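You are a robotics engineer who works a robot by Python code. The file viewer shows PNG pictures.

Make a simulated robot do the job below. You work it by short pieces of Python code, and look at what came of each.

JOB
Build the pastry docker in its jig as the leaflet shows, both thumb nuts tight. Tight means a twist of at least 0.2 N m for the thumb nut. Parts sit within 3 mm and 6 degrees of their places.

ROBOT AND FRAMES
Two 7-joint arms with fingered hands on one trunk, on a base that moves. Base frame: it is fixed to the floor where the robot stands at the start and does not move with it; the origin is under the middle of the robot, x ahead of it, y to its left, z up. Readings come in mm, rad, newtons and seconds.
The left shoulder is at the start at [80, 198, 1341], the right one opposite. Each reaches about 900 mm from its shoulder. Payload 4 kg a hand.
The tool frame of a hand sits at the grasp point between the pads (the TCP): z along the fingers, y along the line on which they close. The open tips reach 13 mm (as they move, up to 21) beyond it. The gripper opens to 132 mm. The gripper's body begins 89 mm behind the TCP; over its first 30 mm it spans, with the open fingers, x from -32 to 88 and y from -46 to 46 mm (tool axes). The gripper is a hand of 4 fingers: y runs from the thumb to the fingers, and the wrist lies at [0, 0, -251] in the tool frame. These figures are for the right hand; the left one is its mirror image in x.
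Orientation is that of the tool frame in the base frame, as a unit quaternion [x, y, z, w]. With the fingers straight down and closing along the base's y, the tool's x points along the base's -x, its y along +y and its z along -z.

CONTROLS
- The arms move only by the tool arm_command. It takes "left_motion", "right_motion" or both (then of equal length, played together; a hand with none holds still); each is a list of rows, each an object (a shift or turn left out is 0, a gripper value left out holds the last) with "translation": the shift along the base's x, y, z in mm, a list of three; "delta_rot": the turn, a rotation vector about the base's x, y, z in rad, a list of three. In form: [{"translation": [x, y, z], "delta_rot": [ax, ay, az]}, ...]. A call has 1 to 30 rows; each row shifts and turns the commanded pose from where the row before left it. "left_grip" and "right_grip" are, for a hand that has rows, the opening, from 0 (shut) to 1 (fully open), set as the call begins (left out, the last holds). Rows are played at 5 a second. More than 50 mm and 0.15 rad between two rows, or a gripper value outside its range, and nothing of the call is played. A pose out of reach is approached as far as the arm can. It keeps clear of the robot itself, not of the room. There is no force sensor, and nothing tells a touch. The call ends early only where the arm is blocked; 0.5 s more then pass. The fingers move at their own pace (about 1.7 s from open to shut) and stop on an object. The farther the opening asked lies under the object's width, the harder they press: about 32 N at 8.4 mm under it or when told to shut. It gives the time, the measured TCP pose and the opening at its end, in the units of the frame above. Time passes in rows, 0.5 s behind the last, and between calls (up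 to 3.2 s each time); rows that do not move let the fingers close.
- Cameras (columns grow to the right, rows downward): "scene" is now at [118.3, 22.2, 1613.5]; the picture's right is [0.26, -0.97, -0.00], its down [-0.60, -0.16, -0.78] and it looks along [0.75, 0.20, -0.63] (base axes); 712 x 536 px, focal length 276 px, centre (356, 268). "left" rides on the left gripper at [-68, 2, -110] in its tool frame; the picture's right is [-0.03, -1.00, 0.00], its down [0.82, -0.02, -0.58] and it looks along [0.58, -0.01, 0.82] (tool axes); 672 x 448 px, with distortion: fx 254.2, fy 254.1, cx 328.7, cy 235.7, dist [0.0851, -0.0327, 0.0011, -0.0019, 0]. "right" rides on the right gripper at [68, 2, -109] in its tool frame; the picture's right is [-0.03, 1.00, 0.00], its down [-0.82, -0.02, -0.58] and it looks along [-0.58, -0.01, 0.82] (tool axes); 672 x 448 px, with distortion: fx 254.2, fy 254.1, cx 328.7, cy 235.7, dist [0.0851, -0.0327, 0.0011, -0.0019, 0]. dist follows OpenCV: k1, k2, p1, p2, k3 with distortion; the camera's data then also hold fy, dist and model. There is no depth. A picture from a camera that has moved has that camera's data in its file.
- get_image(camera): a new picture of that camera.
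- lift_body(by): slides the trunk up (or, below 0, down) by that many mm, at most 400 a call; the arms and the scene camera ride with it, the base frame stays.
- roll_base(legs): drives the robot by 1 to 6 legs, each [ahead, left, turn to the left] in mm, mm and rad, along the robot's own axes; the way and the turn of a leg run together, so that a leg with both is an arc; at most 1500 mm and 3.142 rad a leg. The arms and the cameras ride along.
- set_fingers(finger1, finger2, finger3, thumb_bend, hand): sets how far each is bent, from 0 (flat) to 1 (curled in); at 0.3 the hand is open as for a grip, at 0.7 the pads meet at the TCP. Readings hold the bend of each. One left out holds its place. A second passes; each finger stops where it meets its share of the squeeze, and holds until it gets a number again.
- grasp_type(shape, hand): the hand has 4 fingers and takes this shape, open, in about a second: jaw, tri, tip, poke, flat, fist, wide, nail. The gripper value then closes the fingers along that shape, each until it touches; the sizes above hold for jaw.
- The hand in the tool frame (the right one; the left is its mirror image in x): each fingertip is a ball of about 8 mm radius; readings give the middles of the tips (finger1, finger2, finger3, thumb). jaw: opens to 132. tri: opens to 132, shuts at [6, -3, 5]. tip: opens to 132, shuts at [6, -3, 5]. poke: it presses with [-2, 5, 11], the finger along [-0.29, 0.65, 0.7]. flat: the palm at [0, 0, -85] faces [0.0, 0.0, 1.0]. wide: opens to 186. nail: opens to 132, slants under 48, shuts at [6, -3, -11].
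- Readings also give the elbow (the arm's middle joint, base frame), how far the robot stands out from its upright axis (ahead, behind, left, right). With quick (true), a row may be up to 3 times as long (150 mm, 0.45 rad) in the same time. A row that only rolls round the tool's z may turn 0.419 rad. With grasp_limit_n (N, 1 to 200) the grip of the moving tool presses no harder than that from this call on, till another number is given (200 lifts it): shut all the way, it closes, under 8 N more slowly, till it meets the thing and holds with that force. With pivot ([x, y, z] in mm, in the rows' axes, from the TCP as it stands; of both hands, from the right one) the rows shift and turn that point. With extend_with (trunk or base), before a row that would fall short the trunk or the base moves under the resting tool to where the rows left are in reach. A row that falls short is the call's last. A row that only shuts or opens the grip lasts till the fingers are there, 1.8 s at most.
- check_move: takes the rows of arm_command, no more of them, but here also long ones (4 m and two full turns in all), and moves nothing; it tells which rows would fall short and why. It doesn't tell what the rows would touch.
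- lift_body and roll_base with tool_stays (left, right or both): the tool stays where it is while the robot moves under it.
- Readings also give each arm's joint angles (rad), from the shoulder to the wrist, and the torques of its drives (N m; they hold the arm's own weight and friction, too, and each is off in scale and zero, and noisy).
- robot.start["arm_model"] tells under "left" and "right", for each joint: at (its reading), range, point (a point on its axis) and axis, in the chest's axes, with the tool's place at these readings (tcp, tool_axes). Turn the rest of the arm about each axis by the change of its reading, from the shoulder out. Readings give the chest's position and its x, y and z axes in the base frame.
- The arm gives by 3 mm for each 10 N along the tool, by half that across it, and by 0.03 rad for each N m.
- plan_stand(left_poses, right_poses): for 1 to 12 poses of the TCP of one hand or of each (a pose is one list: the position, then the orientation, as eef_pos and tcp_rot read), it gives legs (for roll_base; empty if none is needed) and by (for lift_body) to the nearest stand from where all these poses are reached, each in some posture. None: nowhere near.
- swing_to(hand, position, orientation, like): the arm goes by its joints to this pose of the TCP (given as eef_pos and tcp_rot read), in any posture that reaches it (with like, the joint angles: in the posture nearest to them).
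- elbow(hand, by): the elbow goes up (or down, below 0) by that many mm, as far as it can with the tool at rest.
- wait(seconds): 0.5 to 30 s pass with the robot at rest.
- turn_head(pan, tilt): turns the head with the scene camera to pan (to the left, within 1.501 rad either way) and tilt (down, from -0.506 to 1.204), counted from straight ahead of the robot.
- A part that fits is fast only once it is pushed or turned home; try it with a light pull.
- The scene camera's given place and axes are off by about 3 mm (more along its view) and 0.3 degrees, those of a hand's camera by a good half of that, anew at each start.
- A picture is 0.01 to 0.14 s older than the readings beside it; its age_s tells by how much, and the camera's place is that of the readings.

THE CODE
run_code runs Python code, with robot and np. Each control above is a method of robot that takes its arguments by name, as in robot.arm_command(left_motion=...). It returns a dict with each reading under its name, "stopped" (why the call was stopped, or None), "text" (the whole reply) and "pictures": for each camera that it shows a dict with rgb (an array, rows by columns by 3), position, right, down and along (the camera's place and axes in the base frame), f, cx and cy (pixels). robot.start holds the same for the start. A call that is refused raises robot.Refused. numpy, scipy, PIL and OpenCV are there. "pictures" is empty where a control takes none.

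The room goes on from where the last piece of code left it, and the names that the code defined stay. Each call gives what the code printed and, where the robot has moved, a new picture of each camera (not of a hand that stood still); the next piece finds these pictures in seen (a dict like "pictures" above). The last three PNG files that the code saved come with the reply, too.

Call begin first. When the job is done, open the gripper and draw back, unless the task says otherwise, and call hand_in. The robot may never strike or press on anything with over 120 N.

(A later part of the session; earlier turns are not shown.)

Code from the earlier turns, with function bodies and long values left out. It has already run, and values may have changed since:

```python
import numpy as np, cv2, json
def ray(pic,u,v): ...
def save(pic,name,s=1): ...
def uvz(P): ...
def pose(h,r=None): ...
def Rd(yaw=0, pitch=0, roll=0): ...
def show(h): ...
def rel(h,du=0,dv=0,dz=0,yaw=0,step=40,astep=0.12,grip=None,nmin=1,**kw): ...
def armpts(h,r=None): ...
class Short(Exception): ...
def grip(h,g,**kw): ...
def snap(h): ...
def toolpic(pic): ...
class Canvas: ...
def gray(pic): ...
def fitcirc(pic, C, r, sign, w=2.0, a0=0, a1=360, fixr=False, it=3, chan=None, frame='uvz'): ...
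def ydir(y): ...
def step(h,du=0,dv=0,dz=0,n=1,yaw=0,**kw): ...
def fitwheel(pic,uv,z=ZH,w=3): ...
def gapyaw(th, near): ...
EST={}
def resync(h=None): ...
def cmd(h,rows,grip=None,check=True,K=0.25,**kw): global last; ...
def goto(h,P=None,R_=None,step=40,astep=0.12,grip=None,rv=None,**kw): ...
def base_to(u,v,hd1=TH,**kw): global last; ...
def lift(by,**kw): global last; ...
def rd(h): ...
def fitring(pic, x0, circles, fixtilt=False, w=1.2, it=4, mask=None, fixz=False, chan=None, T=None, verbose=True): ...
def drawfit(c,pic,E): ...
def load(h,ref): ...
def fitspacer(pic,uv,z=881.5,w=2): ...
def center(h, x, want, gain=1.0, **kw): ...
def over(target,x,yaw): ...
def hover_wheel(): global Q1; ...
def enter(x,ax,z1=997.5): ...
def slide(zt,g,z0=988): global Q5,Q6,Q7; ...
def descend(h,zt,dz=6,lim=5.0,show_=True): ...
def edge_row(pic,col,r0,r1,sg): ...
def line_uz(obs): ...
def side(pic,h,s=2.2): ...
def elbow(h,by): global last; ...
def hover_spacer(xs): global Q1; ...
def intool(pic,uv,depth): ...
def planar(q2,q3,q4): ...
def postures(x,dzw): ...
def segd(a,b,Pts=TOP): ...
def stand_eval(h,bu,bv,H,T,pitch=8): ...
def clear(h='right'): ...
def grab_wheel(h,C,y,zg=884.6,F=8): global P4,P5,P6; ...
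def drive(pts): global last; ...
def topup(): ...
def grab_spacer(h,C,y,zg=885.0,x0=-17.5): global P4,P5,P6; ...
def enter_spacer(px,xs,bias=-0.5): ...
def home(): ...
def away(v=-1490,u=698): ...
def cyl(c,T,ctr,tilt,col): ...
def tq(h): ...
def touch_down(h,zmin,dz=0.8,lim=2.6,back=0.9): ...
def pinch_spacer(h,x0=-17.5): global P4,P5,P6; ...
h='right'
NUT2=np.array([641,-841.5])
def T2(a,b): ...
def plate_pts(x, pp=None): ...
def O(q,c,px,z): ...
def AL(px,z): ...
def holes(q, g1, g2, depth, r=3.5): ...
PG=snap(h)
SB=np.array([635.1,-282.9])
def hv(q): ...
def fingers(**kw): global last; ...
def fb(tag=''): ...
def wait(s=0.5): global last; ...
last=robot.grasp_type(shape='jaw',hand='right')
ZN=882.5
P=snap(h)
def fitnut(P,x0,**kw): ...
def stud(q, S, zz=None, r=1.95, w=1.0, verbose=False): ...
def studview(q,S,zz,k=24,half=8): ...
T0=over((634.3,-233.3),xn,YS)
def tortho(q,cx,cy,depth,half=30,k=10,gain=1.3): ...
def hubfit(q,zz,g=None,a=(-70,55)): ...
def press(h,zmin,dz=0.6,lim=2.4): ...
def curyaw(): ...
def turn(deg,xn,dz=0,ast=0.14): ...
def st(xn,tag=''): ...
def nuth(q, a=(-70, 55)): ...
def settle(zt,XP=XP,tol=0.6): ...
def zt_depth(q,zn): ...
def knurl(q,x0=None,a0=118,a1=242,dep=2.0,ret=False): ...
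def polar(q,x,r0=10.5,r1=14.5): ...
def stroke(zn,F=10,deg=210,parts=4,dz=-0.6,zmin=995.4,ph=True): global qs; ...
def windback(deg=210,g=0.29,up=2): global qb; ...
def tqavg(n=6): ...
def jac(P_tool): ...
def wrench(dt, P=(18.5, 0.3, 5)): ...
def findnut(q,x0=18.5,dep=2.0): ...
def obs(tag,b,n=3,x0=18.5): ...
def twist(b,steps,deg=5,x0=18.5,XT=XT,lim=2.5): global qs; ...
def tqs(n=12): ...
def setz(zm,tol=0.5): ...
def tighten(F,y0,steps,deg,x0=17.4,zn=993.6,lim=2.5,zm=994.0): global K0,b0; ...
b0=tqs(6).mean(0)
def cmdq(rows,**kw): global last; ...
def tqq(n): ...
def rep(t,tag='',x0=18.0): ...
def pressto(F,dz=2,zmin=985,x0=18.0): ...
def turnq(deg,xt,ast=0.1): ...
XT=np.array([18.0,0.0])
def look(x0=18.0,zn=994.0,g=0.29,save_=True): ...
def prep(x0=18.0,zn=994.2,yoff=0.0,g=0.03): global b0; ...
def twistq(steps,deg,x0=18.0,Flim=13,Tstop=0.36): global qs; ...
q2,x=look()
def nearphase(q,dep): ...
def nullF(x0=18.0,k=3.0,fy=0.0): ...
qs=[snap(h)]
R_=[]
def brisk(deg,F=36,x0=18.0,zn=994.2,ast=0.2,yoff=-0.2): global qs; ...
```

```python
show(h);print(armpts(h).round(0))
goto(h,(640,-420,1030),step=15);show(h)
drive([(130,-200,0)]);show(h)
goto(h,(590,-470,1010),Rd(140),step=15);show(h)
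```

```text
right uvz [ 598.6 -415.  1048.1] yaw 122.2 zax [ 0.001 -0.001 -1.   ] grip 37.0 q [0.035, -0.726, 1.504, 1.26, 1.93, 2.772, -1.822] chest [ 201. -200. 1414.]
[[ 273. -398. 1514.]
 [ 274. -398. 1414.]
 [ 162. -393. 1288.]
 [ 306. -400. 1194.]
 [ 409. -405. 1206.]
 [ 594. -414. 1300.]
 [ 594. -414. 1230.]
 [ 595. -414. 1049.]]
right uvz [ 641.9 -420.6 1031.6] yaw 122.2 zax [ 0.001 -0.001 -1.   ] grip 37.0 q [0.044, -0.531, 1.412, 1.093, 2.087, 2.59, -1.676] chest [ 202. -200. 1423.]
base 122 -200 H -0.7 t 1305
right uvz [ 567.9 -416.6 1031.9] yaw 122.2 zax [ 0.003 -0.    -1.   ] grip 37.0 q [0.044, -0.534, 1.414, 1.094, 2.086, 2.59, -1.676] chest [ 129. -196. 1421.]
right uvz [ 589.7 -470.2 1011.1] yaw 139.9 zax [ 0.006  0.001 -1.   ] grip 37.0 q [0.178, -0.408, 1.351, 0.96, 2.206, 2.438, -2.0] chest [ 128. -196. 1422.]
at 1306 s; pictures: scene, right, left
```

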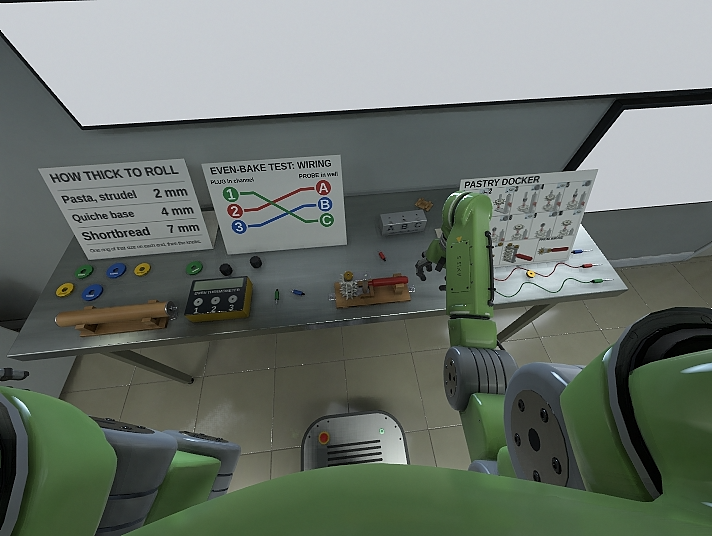

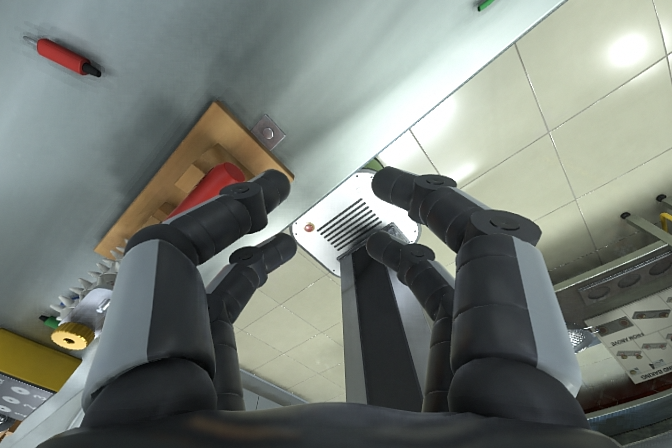

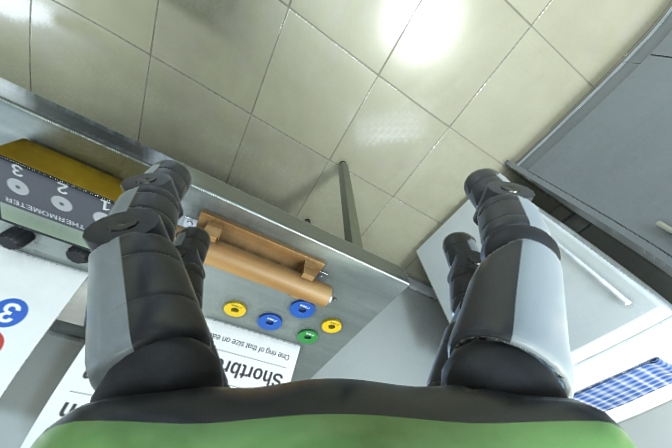

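```python
drive([(130,-560,0)]);topup();show(h)
T0=over(NUT2,(18.3,0),140);print(T0)
goto(h,(T0[0]-10,T0[1],960),Rd(140),step=20);rd(h);clear(h)
goto(h,(T0[0],T0[1],915),Rd(140),step=10);rd(h);show(h)
P=snap(h);x=findnut(P,18.3,pose(h)[0][2]-ZN);print(x.round(1))
```

```text
base 132 -565 H -0.9 t 1310
right uvz [ 594.1 -837.1 1020.3] yaw 139.9 zax [ 0.003  0.    -1.   ] grip 37.0 q [0.178, -0.41, 1.363, 0.951, 2.201, 2.445, -2.004] chest [ 135. -563. 1428.]
[ 626.981 -829.737]
meas [ 616.8 -831.9  960.8] aim [ 616.9 -830.3  960.2] tq [-1.42, 7.46, 9.74, 11.97, -0.01, -0.2, -0.01] w 37.0 tips [27.2, 5.9, 27.2, 5.5, -26.7, 6.2, -26.8, 5.4]
pitch 12.5 leaflet gap 165 panel gap 395 wrist [ 615. -832. 1212.] elbow [ 313. -780. 1182.]
meas [ 628.8 -830.3  914.8] aim [ 627.4 -829.9  915. ] tq [-1.37, 7.84, 9.66, 11.56, -0.16, -0.21, -0.06] w 37.0 tips [27.2, 5.9, 27.2, 5.5, -26.7, 6.2, -26.8, 5.4]
right uvz [ 628.8 -830.3  914.8] yaw 139.9 zax [-0.002  0.001 -1.   ] grip 37.0 q [0.145, -0.166, 0.946, 0.901, 2.443, 2.07, -1.73] chest [ 135. -563. 1429.]
[13.7  1.5 32.3  0.  -0. ]
at 1314 s; pictures: scene, right, left
```

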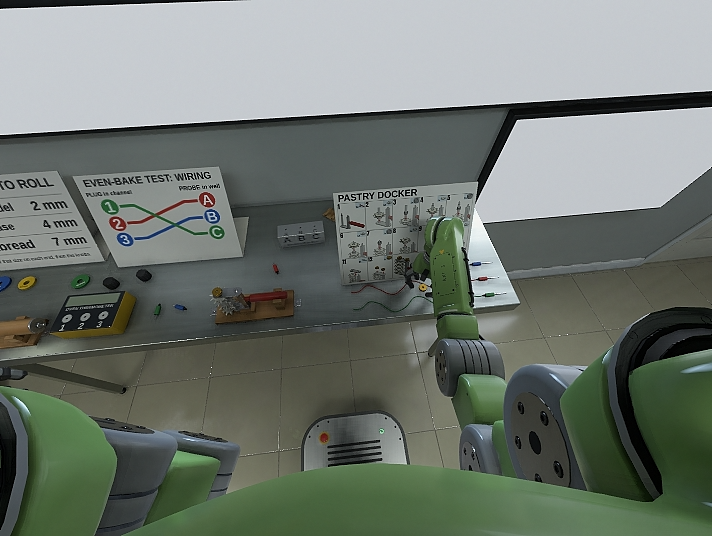

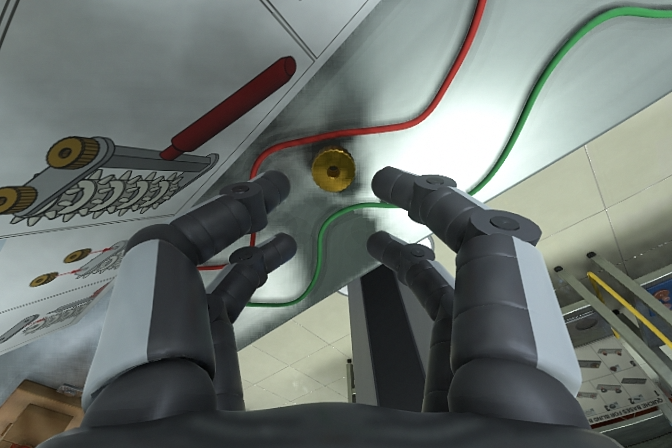

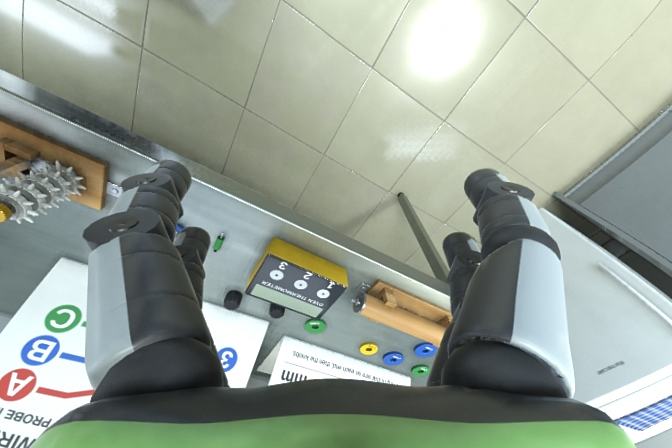

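```python
center(h,x,(18.3,0),K=0)
goto(h,uvz(EST[h][0])*[1,1,0]+[0,0,893],step=6);rd(h)
P=snap(h);x=findnut(P,18.3,pose(h)[0][2]-ZN);print(x.round(1))
center(h,x,(18.3,0),K=0);descend(h,887,2.0,show_=False);touch_down(h,881.5);rd(h)
P4=snap(h);x=findnut(P4,18.3,2.0);print(x.round(2));print(np.array(last['right_fingertips']))
Canvas(P4,285,140,375,230,9,1.6).save('a.png')
```

```text
meas [ 623.8 -827.8  892.6] aim [ 623.1 -828.   892.9] tq [-1.85, 7.48, 8.92, 11.33, -0.04, -0.27, -0.04] w 37.0 tips [27.2, 5.9, 27.2, 5.5, -26.7, 6.2, -26.8, 5.4]
[19.9 -0.5 10.1 -0.  -0. ]
touch at aim 882.2 meas 884.9 load 4.9
meas [ 625.2 -828.8  884.8] aim [ 624.6 -828.7  883.1] tq [-0.57, 6.47, 8.43, 9.46, -0.55, -0.23, -0.17] w 37.1 tips [27.4, 5.7, 27.3, 5.2, -28.0, 5.0, -26.8, 5.4]
[22.14 -1.68  2.    0.   -0.  ]
[[ 18.1  27.4   5.7]
 [-18.4  27.3   5.2]
 [-18.7 -28.    5. ]
 [ 17.7 -26.8   5.4]]
at 1321 s; pictures: scene, right, a.png
```

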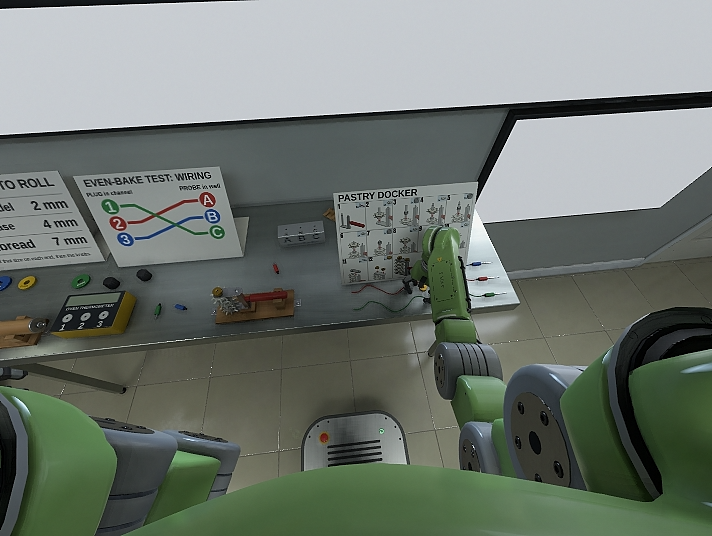

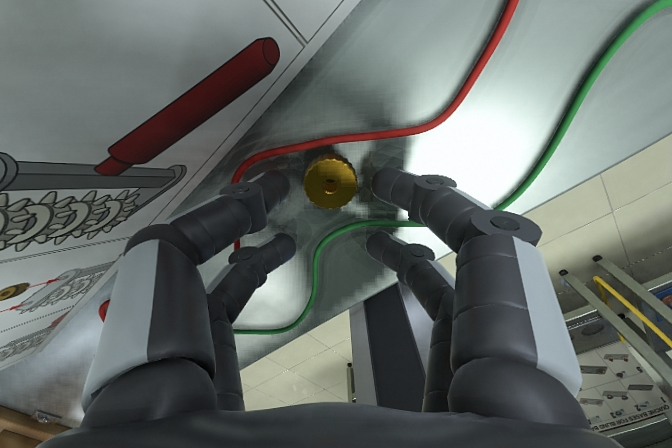

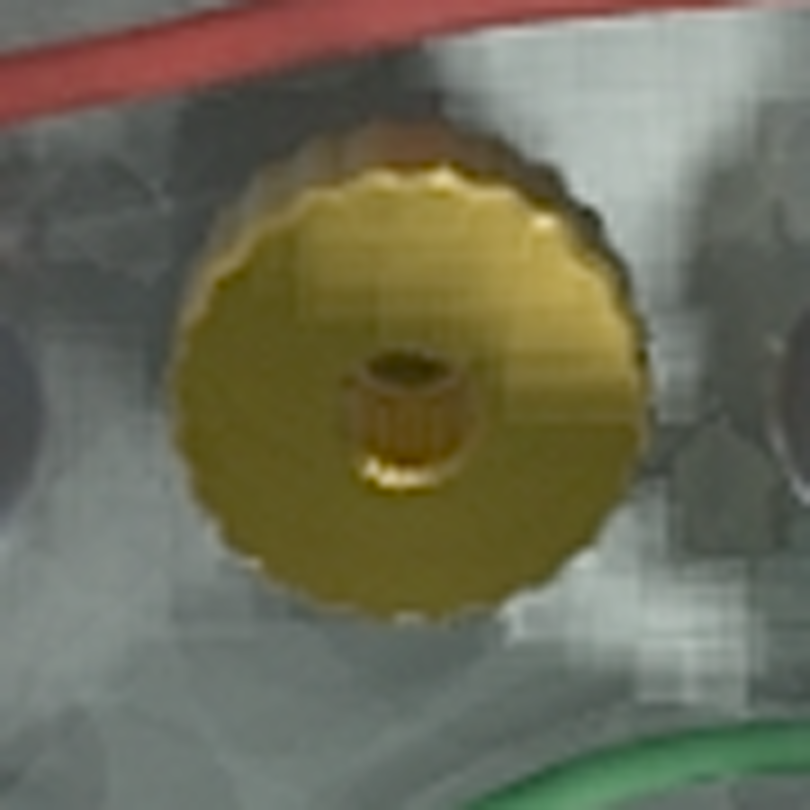

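```python
step(h,dz=0.7,K=0)
grip(h,0.0,grasp_limit_n=8,K=0);step(h,n=3,K=0);rd(h);P5=snap(h)
step(h,dz=14,n=4);rd(h);P6=snap(h)
save(np.hstack([Canvas(q,290,140,370,230,7,1.6).im for q in (P4,P5,P6)]),'a.png')
x,E=fitnut(P6,(18.8,0,2,0,0));xn=x.copy()
```

```text
meas [ 624.4 -828.5  884.2] aim [ 624.6 -828.7  883.8] tq [-1.71, 8.21, 9.9, 11.73, -0.13, -0.26, -0.04] w 10.7 tips [20.8, 5.7, 7.3, 4.8, -3.4, 3.3, -15.3, 4.7]
meas [ 625.2 -828.8  898.4] aim [ 624.8 -828.7  898. ] tq [-1.31, 7.64, 9.34, 10.84, -0.37, 0.05, -0.14] w 10.6 tips [20.8, 5.7, 7.3, 4.8, -4.6, 4.8, -15.3, 4.7]
in hand [18.87  2.48  2.    0.    0.  ] med px 0.41
at 1325 s; pictures: scene, right, a.png
```

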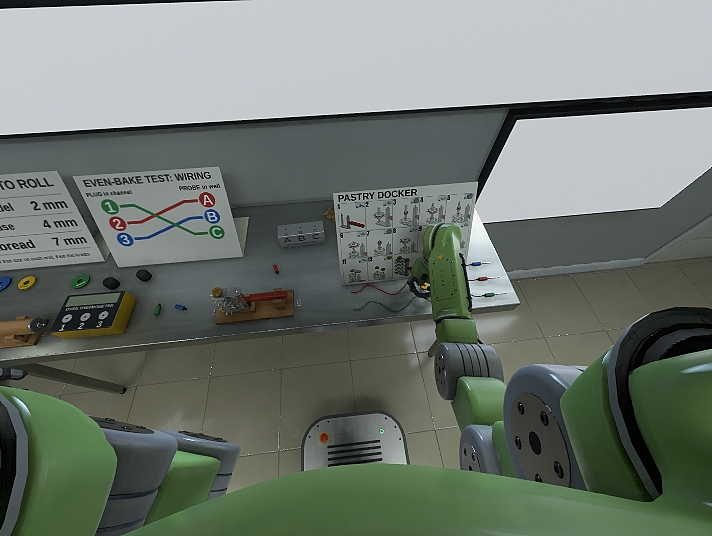

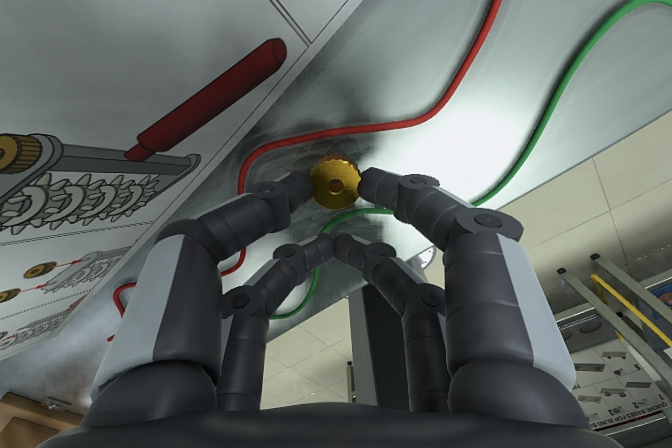

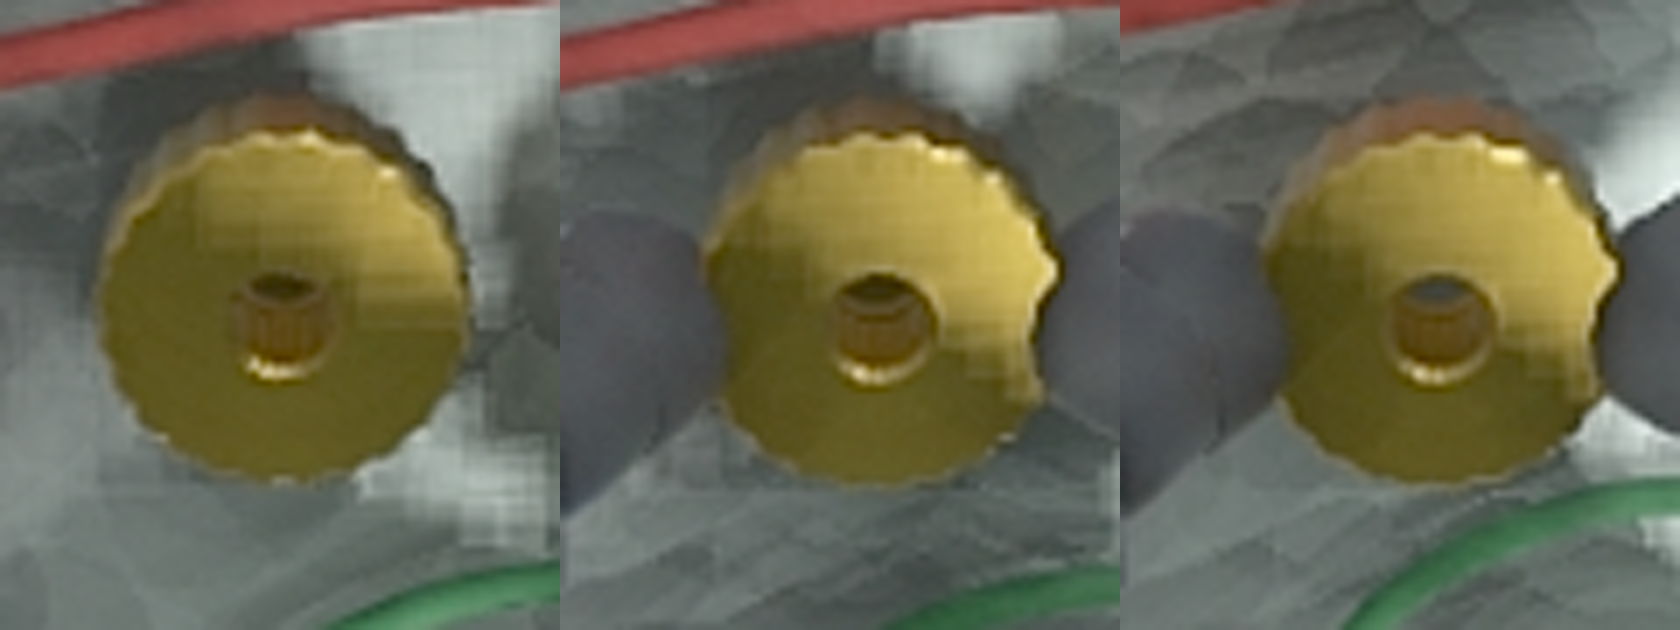

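```python
goto(h,(600,-830,1030),step=20)
drive([(130,-200,0)]);drive([(170,-200,0)]);topup();show(h)
YS=20
goto(h,(635,-380,1040),Rd(80),step=20,astep=0.14)
T0=over(SB,(xn[0]+24,xn[1]),YS)
goto(h,(T0[0],T0[1],1035),Rd(YS),step=20,astep=0.14)
goto(h,(T0[0],T0[1],1014),Rd(YS),step=8);step(h,n=1);show(h);print(last["right joints allow a turn about the tool's z of"])
Q1=snap(h);x,E=fitnut(Q1,xn)
c=Canvas(Q1,290,90,440,230,6,1.3);drawfit(c,Q1,E);c.save('a.png')
ob,tb=studview(Q1,SB,pose(h)[0][2]);print(tb.round(2));save(ob,'b.png')
```

```text
base 130 -202 H -0.5 t 1330
base 172 -199 H -0.7 t 1332
right uvz [ 637.  -465.6 1028.8] yaw 140.0 zax [ 0.003  0.    -1.   ] grip 10.6 q [0.159, -0.389, 1.368, 0.946, 2.169, 2.487, -2.016] chest [ 171. -199. 1428.]
right uvz [ 677.6 -270.6 1014.6] yaw 20.0 zax [ 0.004  0.003 -1.   ] grip 10.2 q [-0.3, -0.014, 0.878, 1.1, 2.11, 2.564, 0.476] chest [ 174. -197. 1434.]
[2.793, -3.84]
in hand [19.15  1.61  2.    0.   -0.  ] med px 0.26
[44.29  2.92 22.87]
at 1338 s; pictures: scene, right, left, a.png, b.png
```

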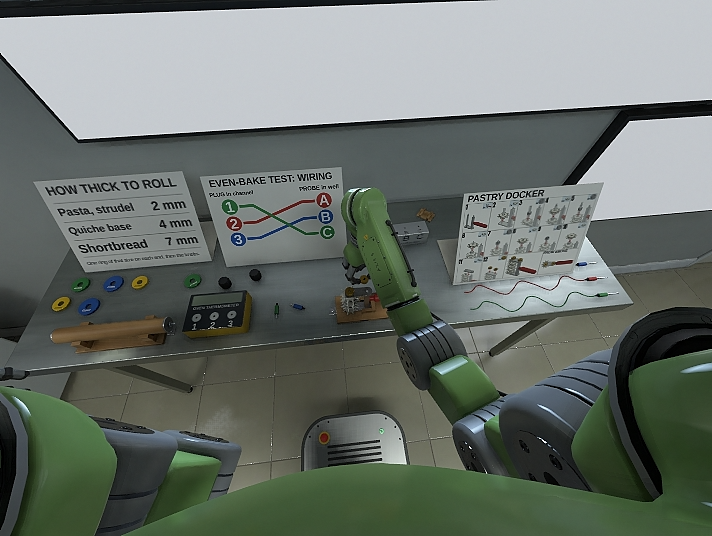

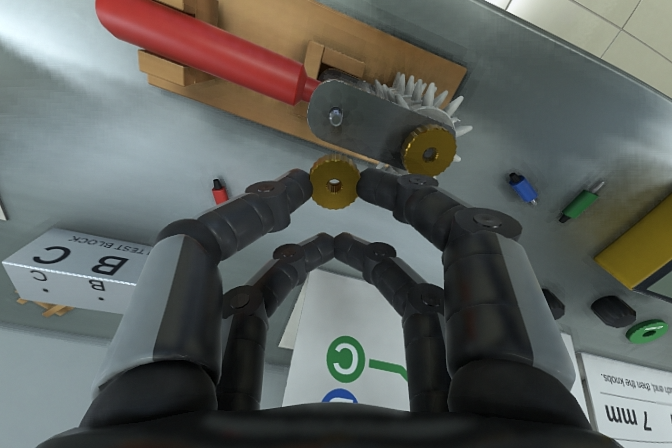

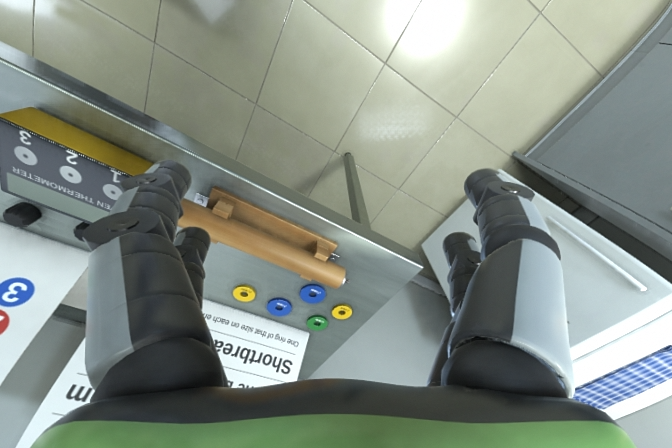

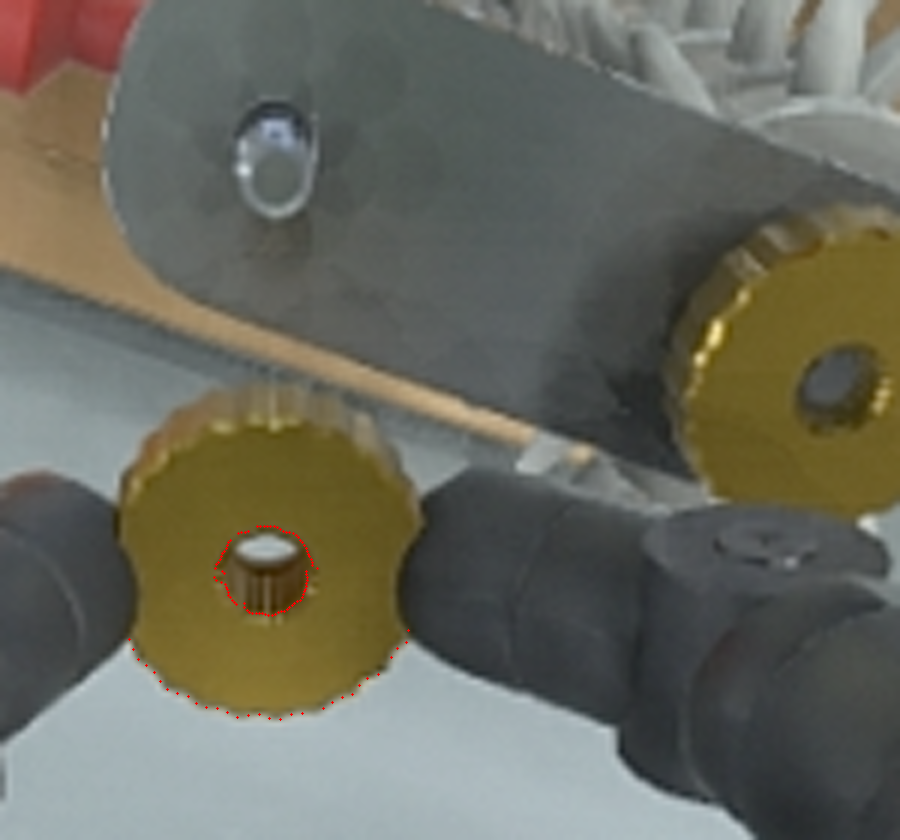

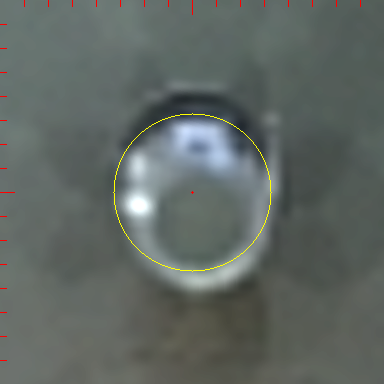

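```python
def knuckle(q,a,b):
    T=toolpic(q);o,d=ray(T,*a);o2,d2=ray(T,*b);o2=o2+np.array([36,0,0])
    A=np.zeros((3,3));bb=np.zeros(3)
    for oo,dd in ((o,d),(o2,d2)): M=np.eye(3)-np.outer(dd,dd);A+=M;bb+=M@oo
    return np.linalg.solve(A,bb).round(1)
print('open',knuckle(P4,(433,182.5),(414,251)),'plate grip',knuckle(PG,(414,182),(401,250)))
save(np.hstack([Canvas(P4,360,160,480,290,6,1.8).im,Canvas(PG,340,160,460,290,6,1.8).im]),'a.png')
```

```text
open [ 25.2  41.  -11.8] plate grip [ 24.7  34.6 -10. ]
at 1338 s; pictures: a.png
```

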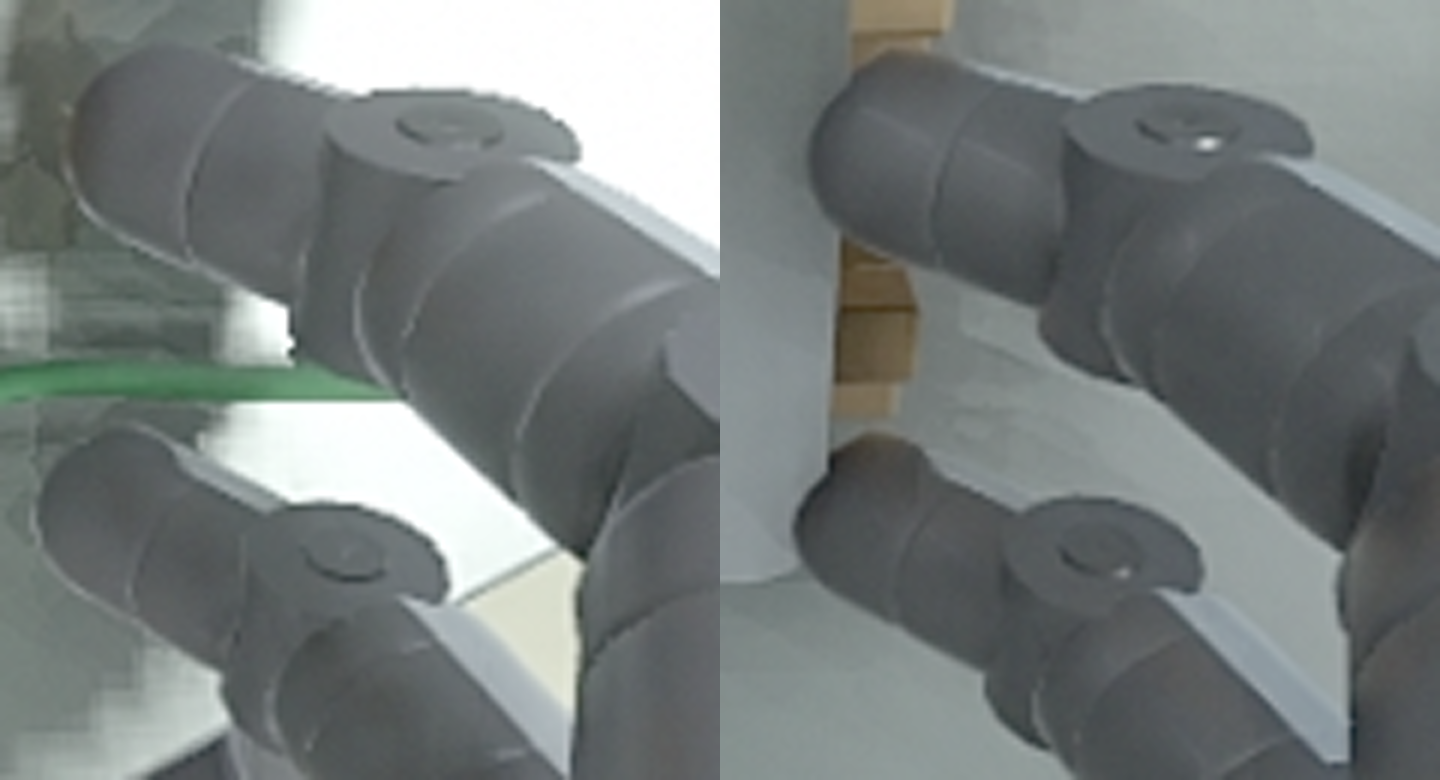

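```python
xn=np.array([19.1,1.7,2,0,0]);S1=np.array([43.2,3.05]);Z1=(Q1['tcp'][2]+1014)/2
center(h,S1,xn,K=0);goto(h,uvz(EST[h][0])*[1,1,0]+[0,0,1007.5],step=3,K=0);step(h,n=1,K=0);rd(h)
def cmpB(q,zz):
    o1=tortho(Q1,S1[0],S1[1],Z1-982,25,12,1.5);o2=tortho(q,xn[0],xn[1],zz-982,25,12,1.5)
    e=cv2.Canny(cv2.GaussianBlur(o1,(0,0),3),8,20);o3=o2.copy();o3[e>0]=(0,255,255)
    return np.hstack([o1,o2,o3])
Q2=snap(h);save(cmpB(Q2,(Q2['tcp'][2]+1007.5)/2),'a.png')
```

```text
meas [ 654.6 -277.1 1007.6] aim [ 653.7 -277.6 1007.5] tq [-1.42, 8.69, 9.21, 10.7, -0.16, -0.15, -0.11] w 10.2 tips [18.6, 4.4, 7.3, 4.8, -4.6, 4.8, -15.2, 5.5]
at 1340 s; pictures: scene, right, a.png
```

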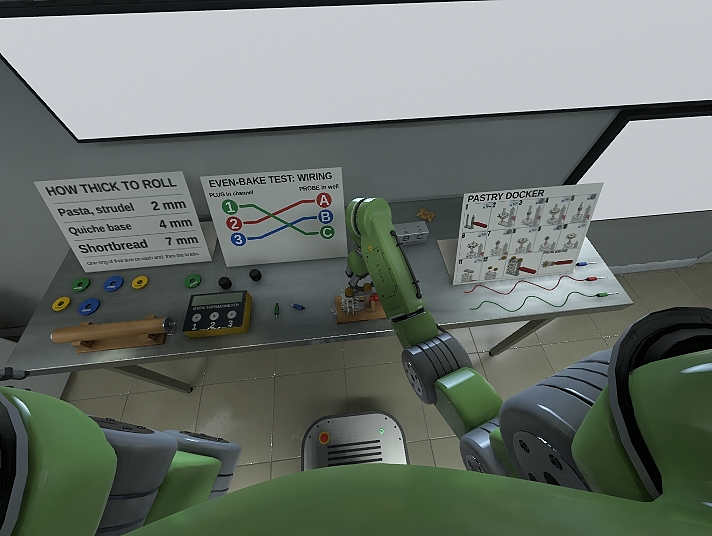

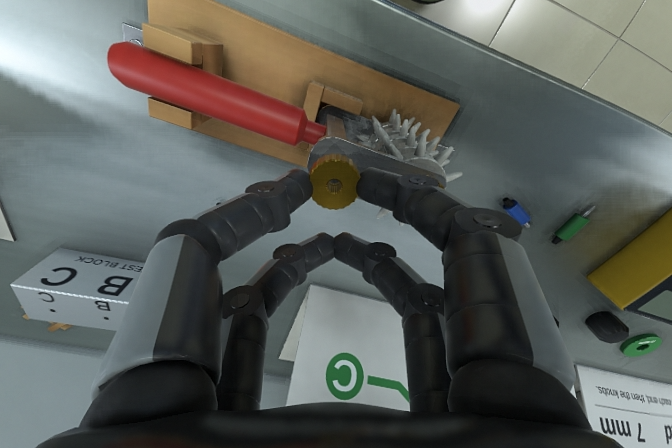

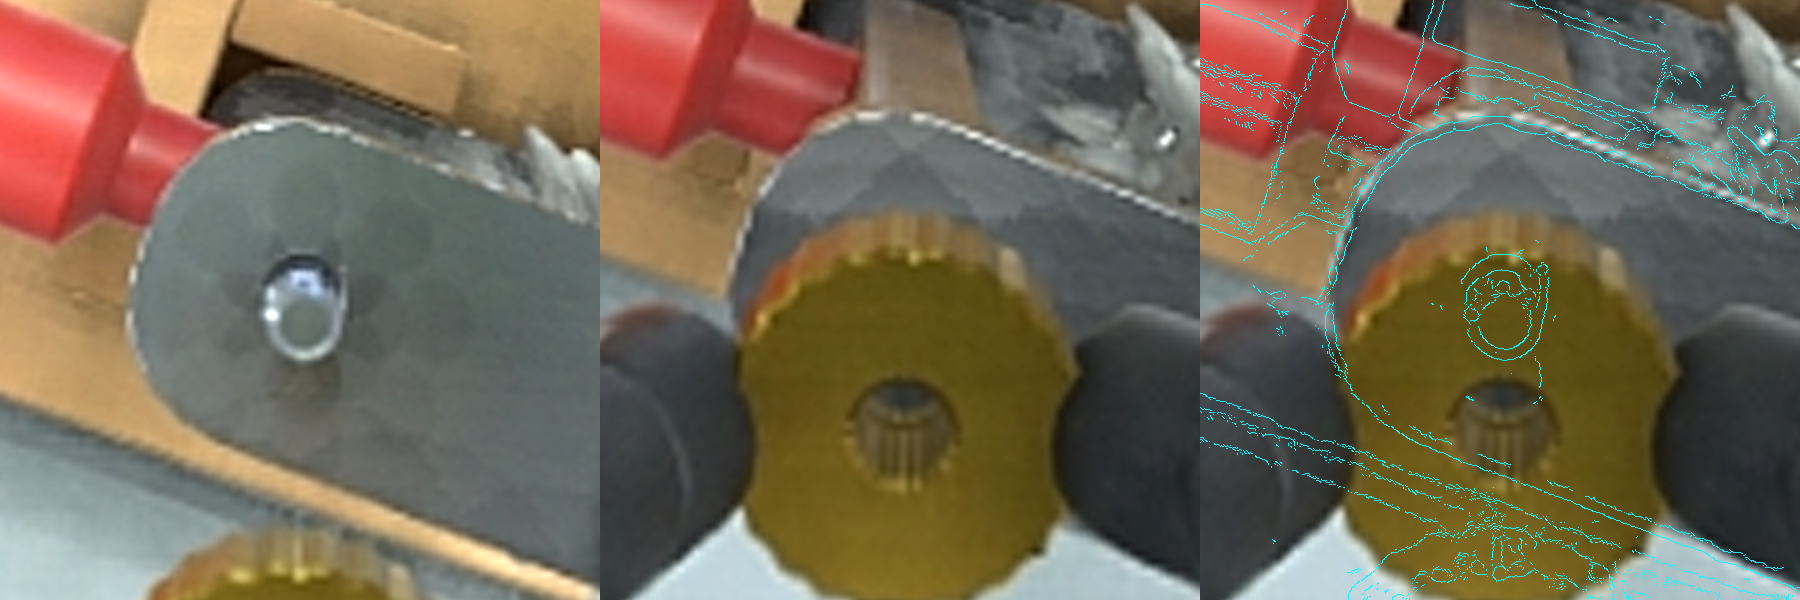

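```python
center(h,(0.3,0.2),(0,0),K=0);descend(h,1004.5,1.5,show_=False)
Q4=snap(h);press(h,998.5)
Q5=snap(h);x,E=fitnut(Q5,xn);rd(h)
save(np.hstack([Canvas(q,297,140,372,220,9,1.7).im for q in (Q4,Q5)]),'a.png')
```

```text
[(np.float64(1003.9), np.float64(1004.1), np.float64(0.7)), (np.float64(1003.3), np.float64(1002.8), np.float64(-0.5)), (np.float64(1002.7), np.float64(1002.9), np.float64(-0.3)), (np.float64(1002.1), np.float64(1002.7), np.float64(-0.9)), (np.float64(1001.5), np.float64(1002.9), np.float64(-0.0)), (np.float64(1000.9), np.float64(1002.2), np.float64(-0.8)), (np.float64(1000.3), np.float64(1002.3), np.float64(-0.1)), (np.float64(999.7), np.float64(999.9), np.float64(1.1)), (np.float64(999.1), np.float64(999.8), np.float64(0.2)), (np.float64(998.5), np.float64(999.6), np.float64(0.2))]
in hand [18.64  1.77  2.   -0.    0.  ] med px 0.3
meas [ 654.2 -278.2  999.6] aim [ 653.4 -277.5  998.5] tq [-1.77, 9.23, 9.14, 10.83, 0.06, -0.16, -0.1] w 10.1 tips [18.6, 4.4, 7.3, 4.8, -4.6, 4.8, -15.2, 5.5]
at 1345 s; pictures: scene, right, a.png
```

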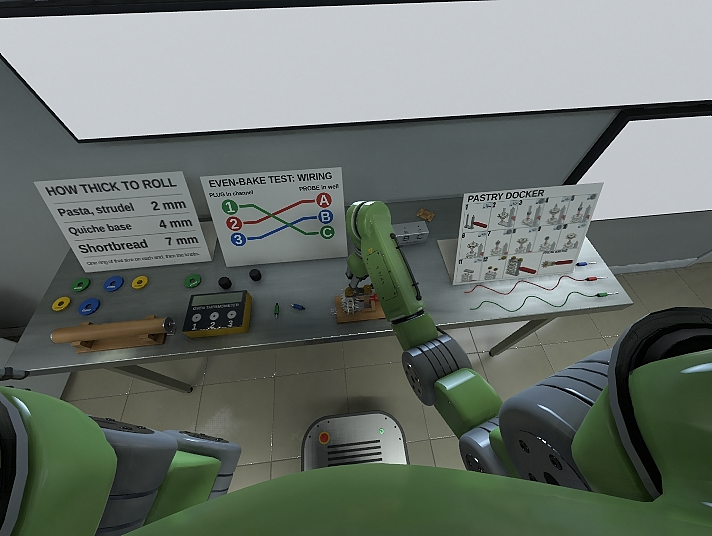

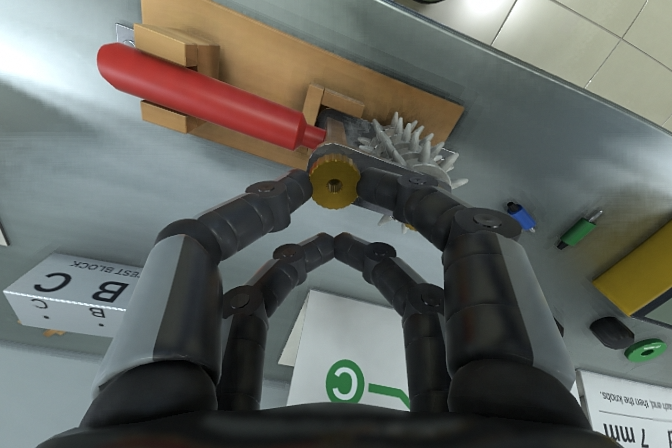

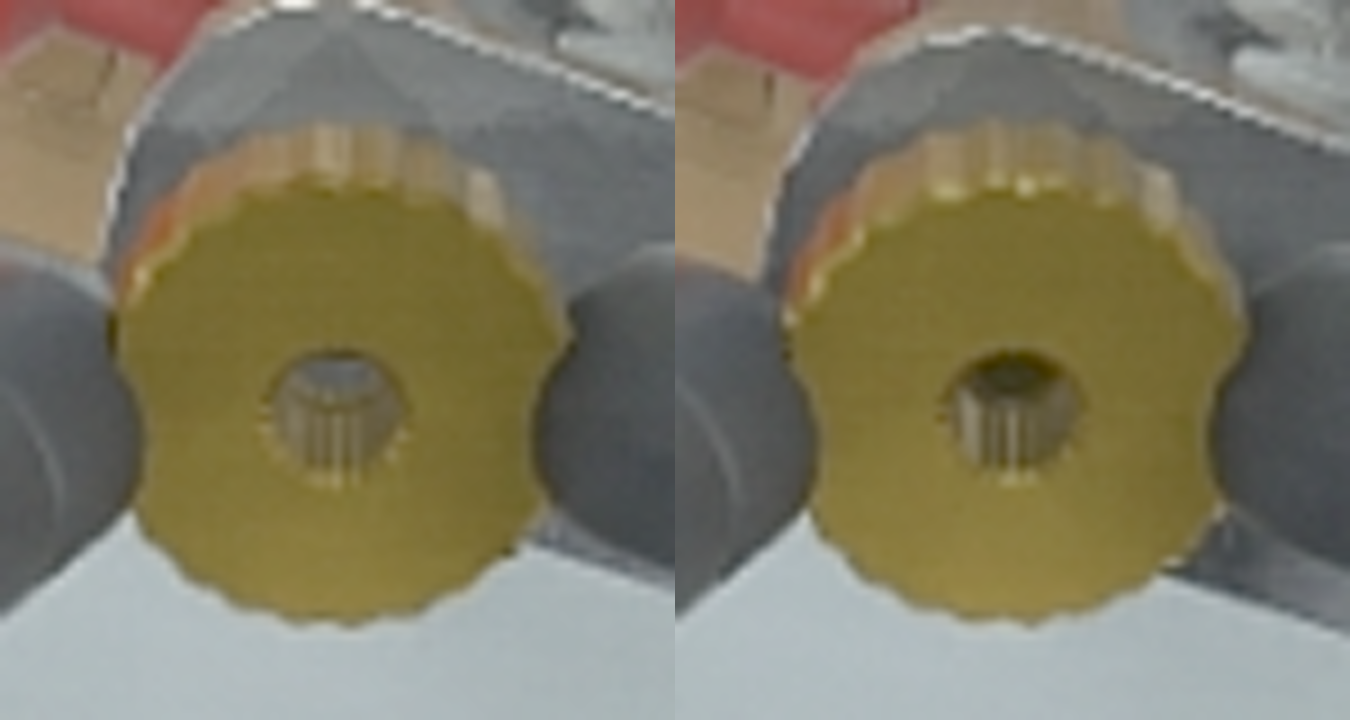

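```python
press(h,997.4)
xp=np.array([18.8,1.7]);ims=[snap(h)];st(xp)
for i in range(3):
    turn(-52.5,xp,dz=-0.15);q=snap(h);ims.append(q);x,E=fitnut(q,xn,verbose=False);st(xp,str((x[:2].round(1),knurl(q,x)[1:])))
save(np.hstack([Canvas(q,295,140,370,220,6,1.7).im for q in ims]),'a.png');TOT=157.5;print(last["right joints allow a turn about the tool's z of"])
```

```text
[(np.float64(997.9), np.float64(998.4), np.float64(2.1)), (np.float64(997.3), np.float64(998.5), np.float64(3.3))]
 yaw 20 axis [ 636.4 -282.7  998.5] aimz 997.3 sum 24.9 tq [-1.61, 7.71, 8.04, 9.13, -0.04, 0.08, -0.05] tips [[18.3, 18.6, 4.4], [18.1, -15.2, 5.5]]
(array([17.8,  1.7]), (0.16, -4.7)) yaw -33 axis [ 635.5 -282.2  999.1] aimz 997.1 sum 25.6 tq [-2.51, 7.82, 8.26, 9.49, 0.2, 0.16, 0.03] tips [[18.3, 18.6, 4.4], [18.2, -16.0, 4.2]]
(array([17.9,  2. ]), (0.17, -4.5)) yaw -85 axis [ 637.1 -281.5  999.2] aimz 997.0 sum 24.8 tq [-1.03, 7.84, 7.76, 9.18, -0.35, -0.19, -0.03] tips [[18.3, 18.6, 4.4], [17.6, -15.4, 5.2]]
(array([18.,  2.]), (0.16, -5.1)) yaw -138 axis [ 635.8 -282.8  998.4] aimz 996.8 sum 24.1 tq [-0.83, 6.87, 7.33, 9.89, -0.28, -0.19, -0.12] tips [[18.3, 18.6, 4.4], [17.6, -15.4, 5.2]]
[0.0, -6.283]
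at 1352 s; pictures: scene, right, a.png
```

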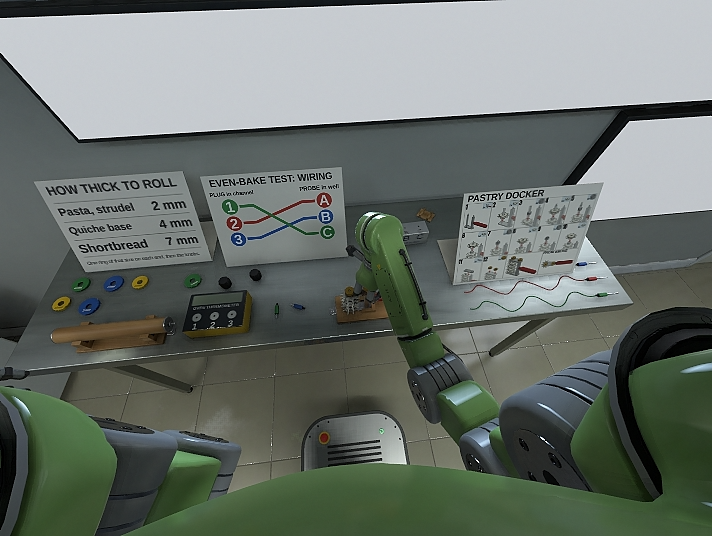

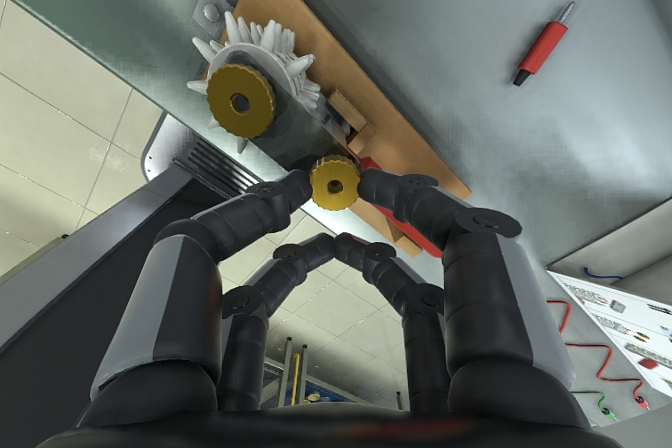

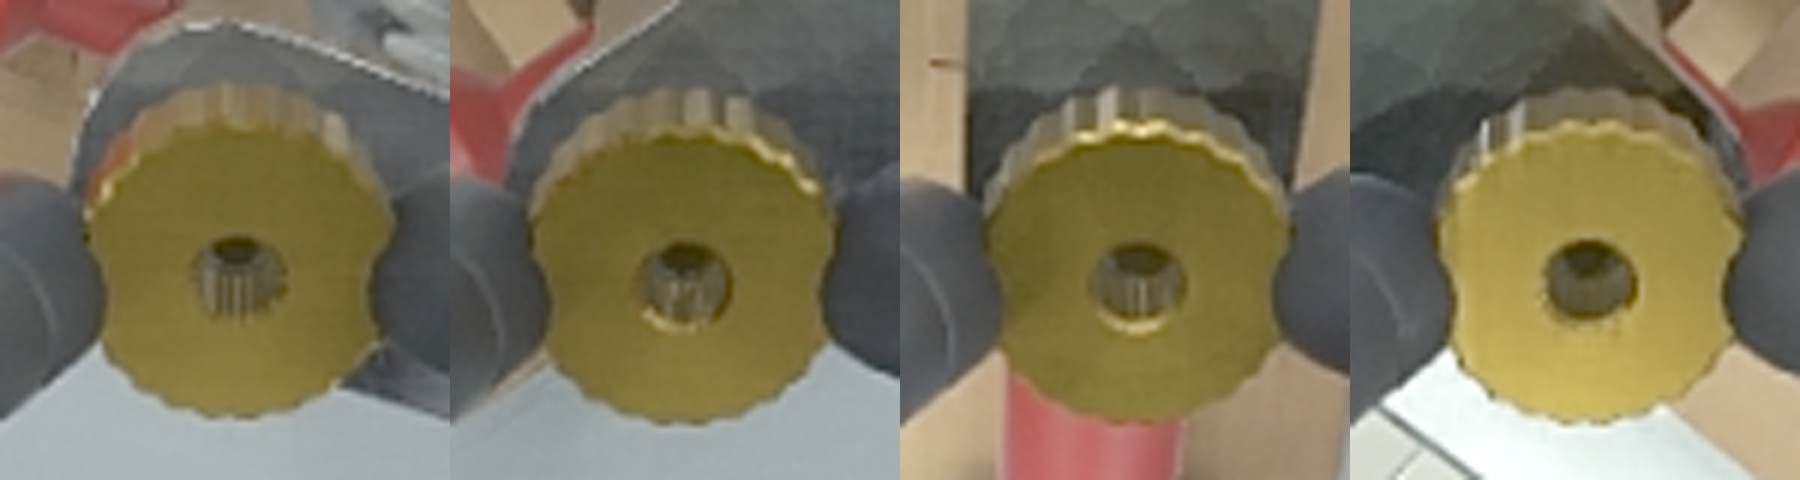

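```python
XP=np.array([18.2,0.3]);QB=[]
def rimfit(q,x0=(18.2,0.3,1.0)):
    x=np.array([x0[0],x0[1],x0[2],0,0.]);C=[(12.4,0,0,115,245),(3.75,0,0,100,260)]
    for w_ in (2.5,1.2): x,E=fitring(q,x,C,fixtilt=True,fixz=True,w=w_,verbose=False)
    return x
def dphase(a,b): return (a-b+7.5)%15-7.5
def strokeB(F=8,parts=2,pdeg=52.5):
    global TOT,qs
    zn=max(998.2-TOT/360,993.8)
    grip(h,0.28,K=0);d=(-30-curyaw()+180)%360-180;turn(d,XP,ast=0.148)
    e=max(zn+0.8,995.3)-pose(h)[0][2];step(h,dz=float(np.clip(e,-2,2))*0.8,K=0)
    for i in range(3):
        q=snap(h);x=rimfit(q,(18.2,0.3,pose(h)[0][2]-zn))
        if np.hypot(*(x[:2]-XP))<0.6: break
        if np.hypot(*(x[:2]-XP))>4: raise Short('nut fit off')
        center(h,x,XP,K=0,gain=0.85);step(h,n=1,K=0)
    QB.append(q);dep=x[2]
    grip(h,0.0,grasp_limit_n=F,K=0);step(h,n=2,K=0);q=snap(h);qs=[q];x=rimfit(q,(18.2,.3,dep));k0=knurl(q,x)[2];log=[(x[:2].round(1).tolist(),k0)];ok=True
    for i in range(parts):
        turn(-pdeg,XP,dz=-pdeg/360);q=snap(h);qs.append(q);x=rimfit(q,(18.2,.3,dep));k=knurl(q,x)[2];log.append((x[:2].round(1).tolist(),k));TOT+=pdeg
        if abs(dphase(k,k0))>4.5 or abs(x[0]-18.2)>1.8: ok=False;break
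        k0=k
    print('total %.0f z %.1f'%(TOT,pose(h)[0][2]),log,'q7',last[h+'_joint torques'][6]);return ok
def strokes(n,**kw):
    for i in range(n):
        if not strokeB(**kw): print('slip or drift');break
    save(np.hstack([Canvas(q,297,145,369,220,6,1.7).im for q in qs]),'a.png')
    save(np.hstack([tortho(q,*rimfit(q)[:2],1,6,25,2.0) for q in QB[-6:]]),'b.png')
strokes(4)
```

```text
total 262 z 997.9 [([18.2, 0.3], -3.8), ([18.8, 0.2], -7.1), ([18.2, 0.1], 4.5)] q7 -0.05
total 368 z 999.6 [([17.8, 1.3], 5.1), ([18.0, 0.8], 4.3), ([18.2, 1.5], -4.8)] q7 -0.13
slip or drift
at 1378 s; pictures: scene, a.png, b.png
```

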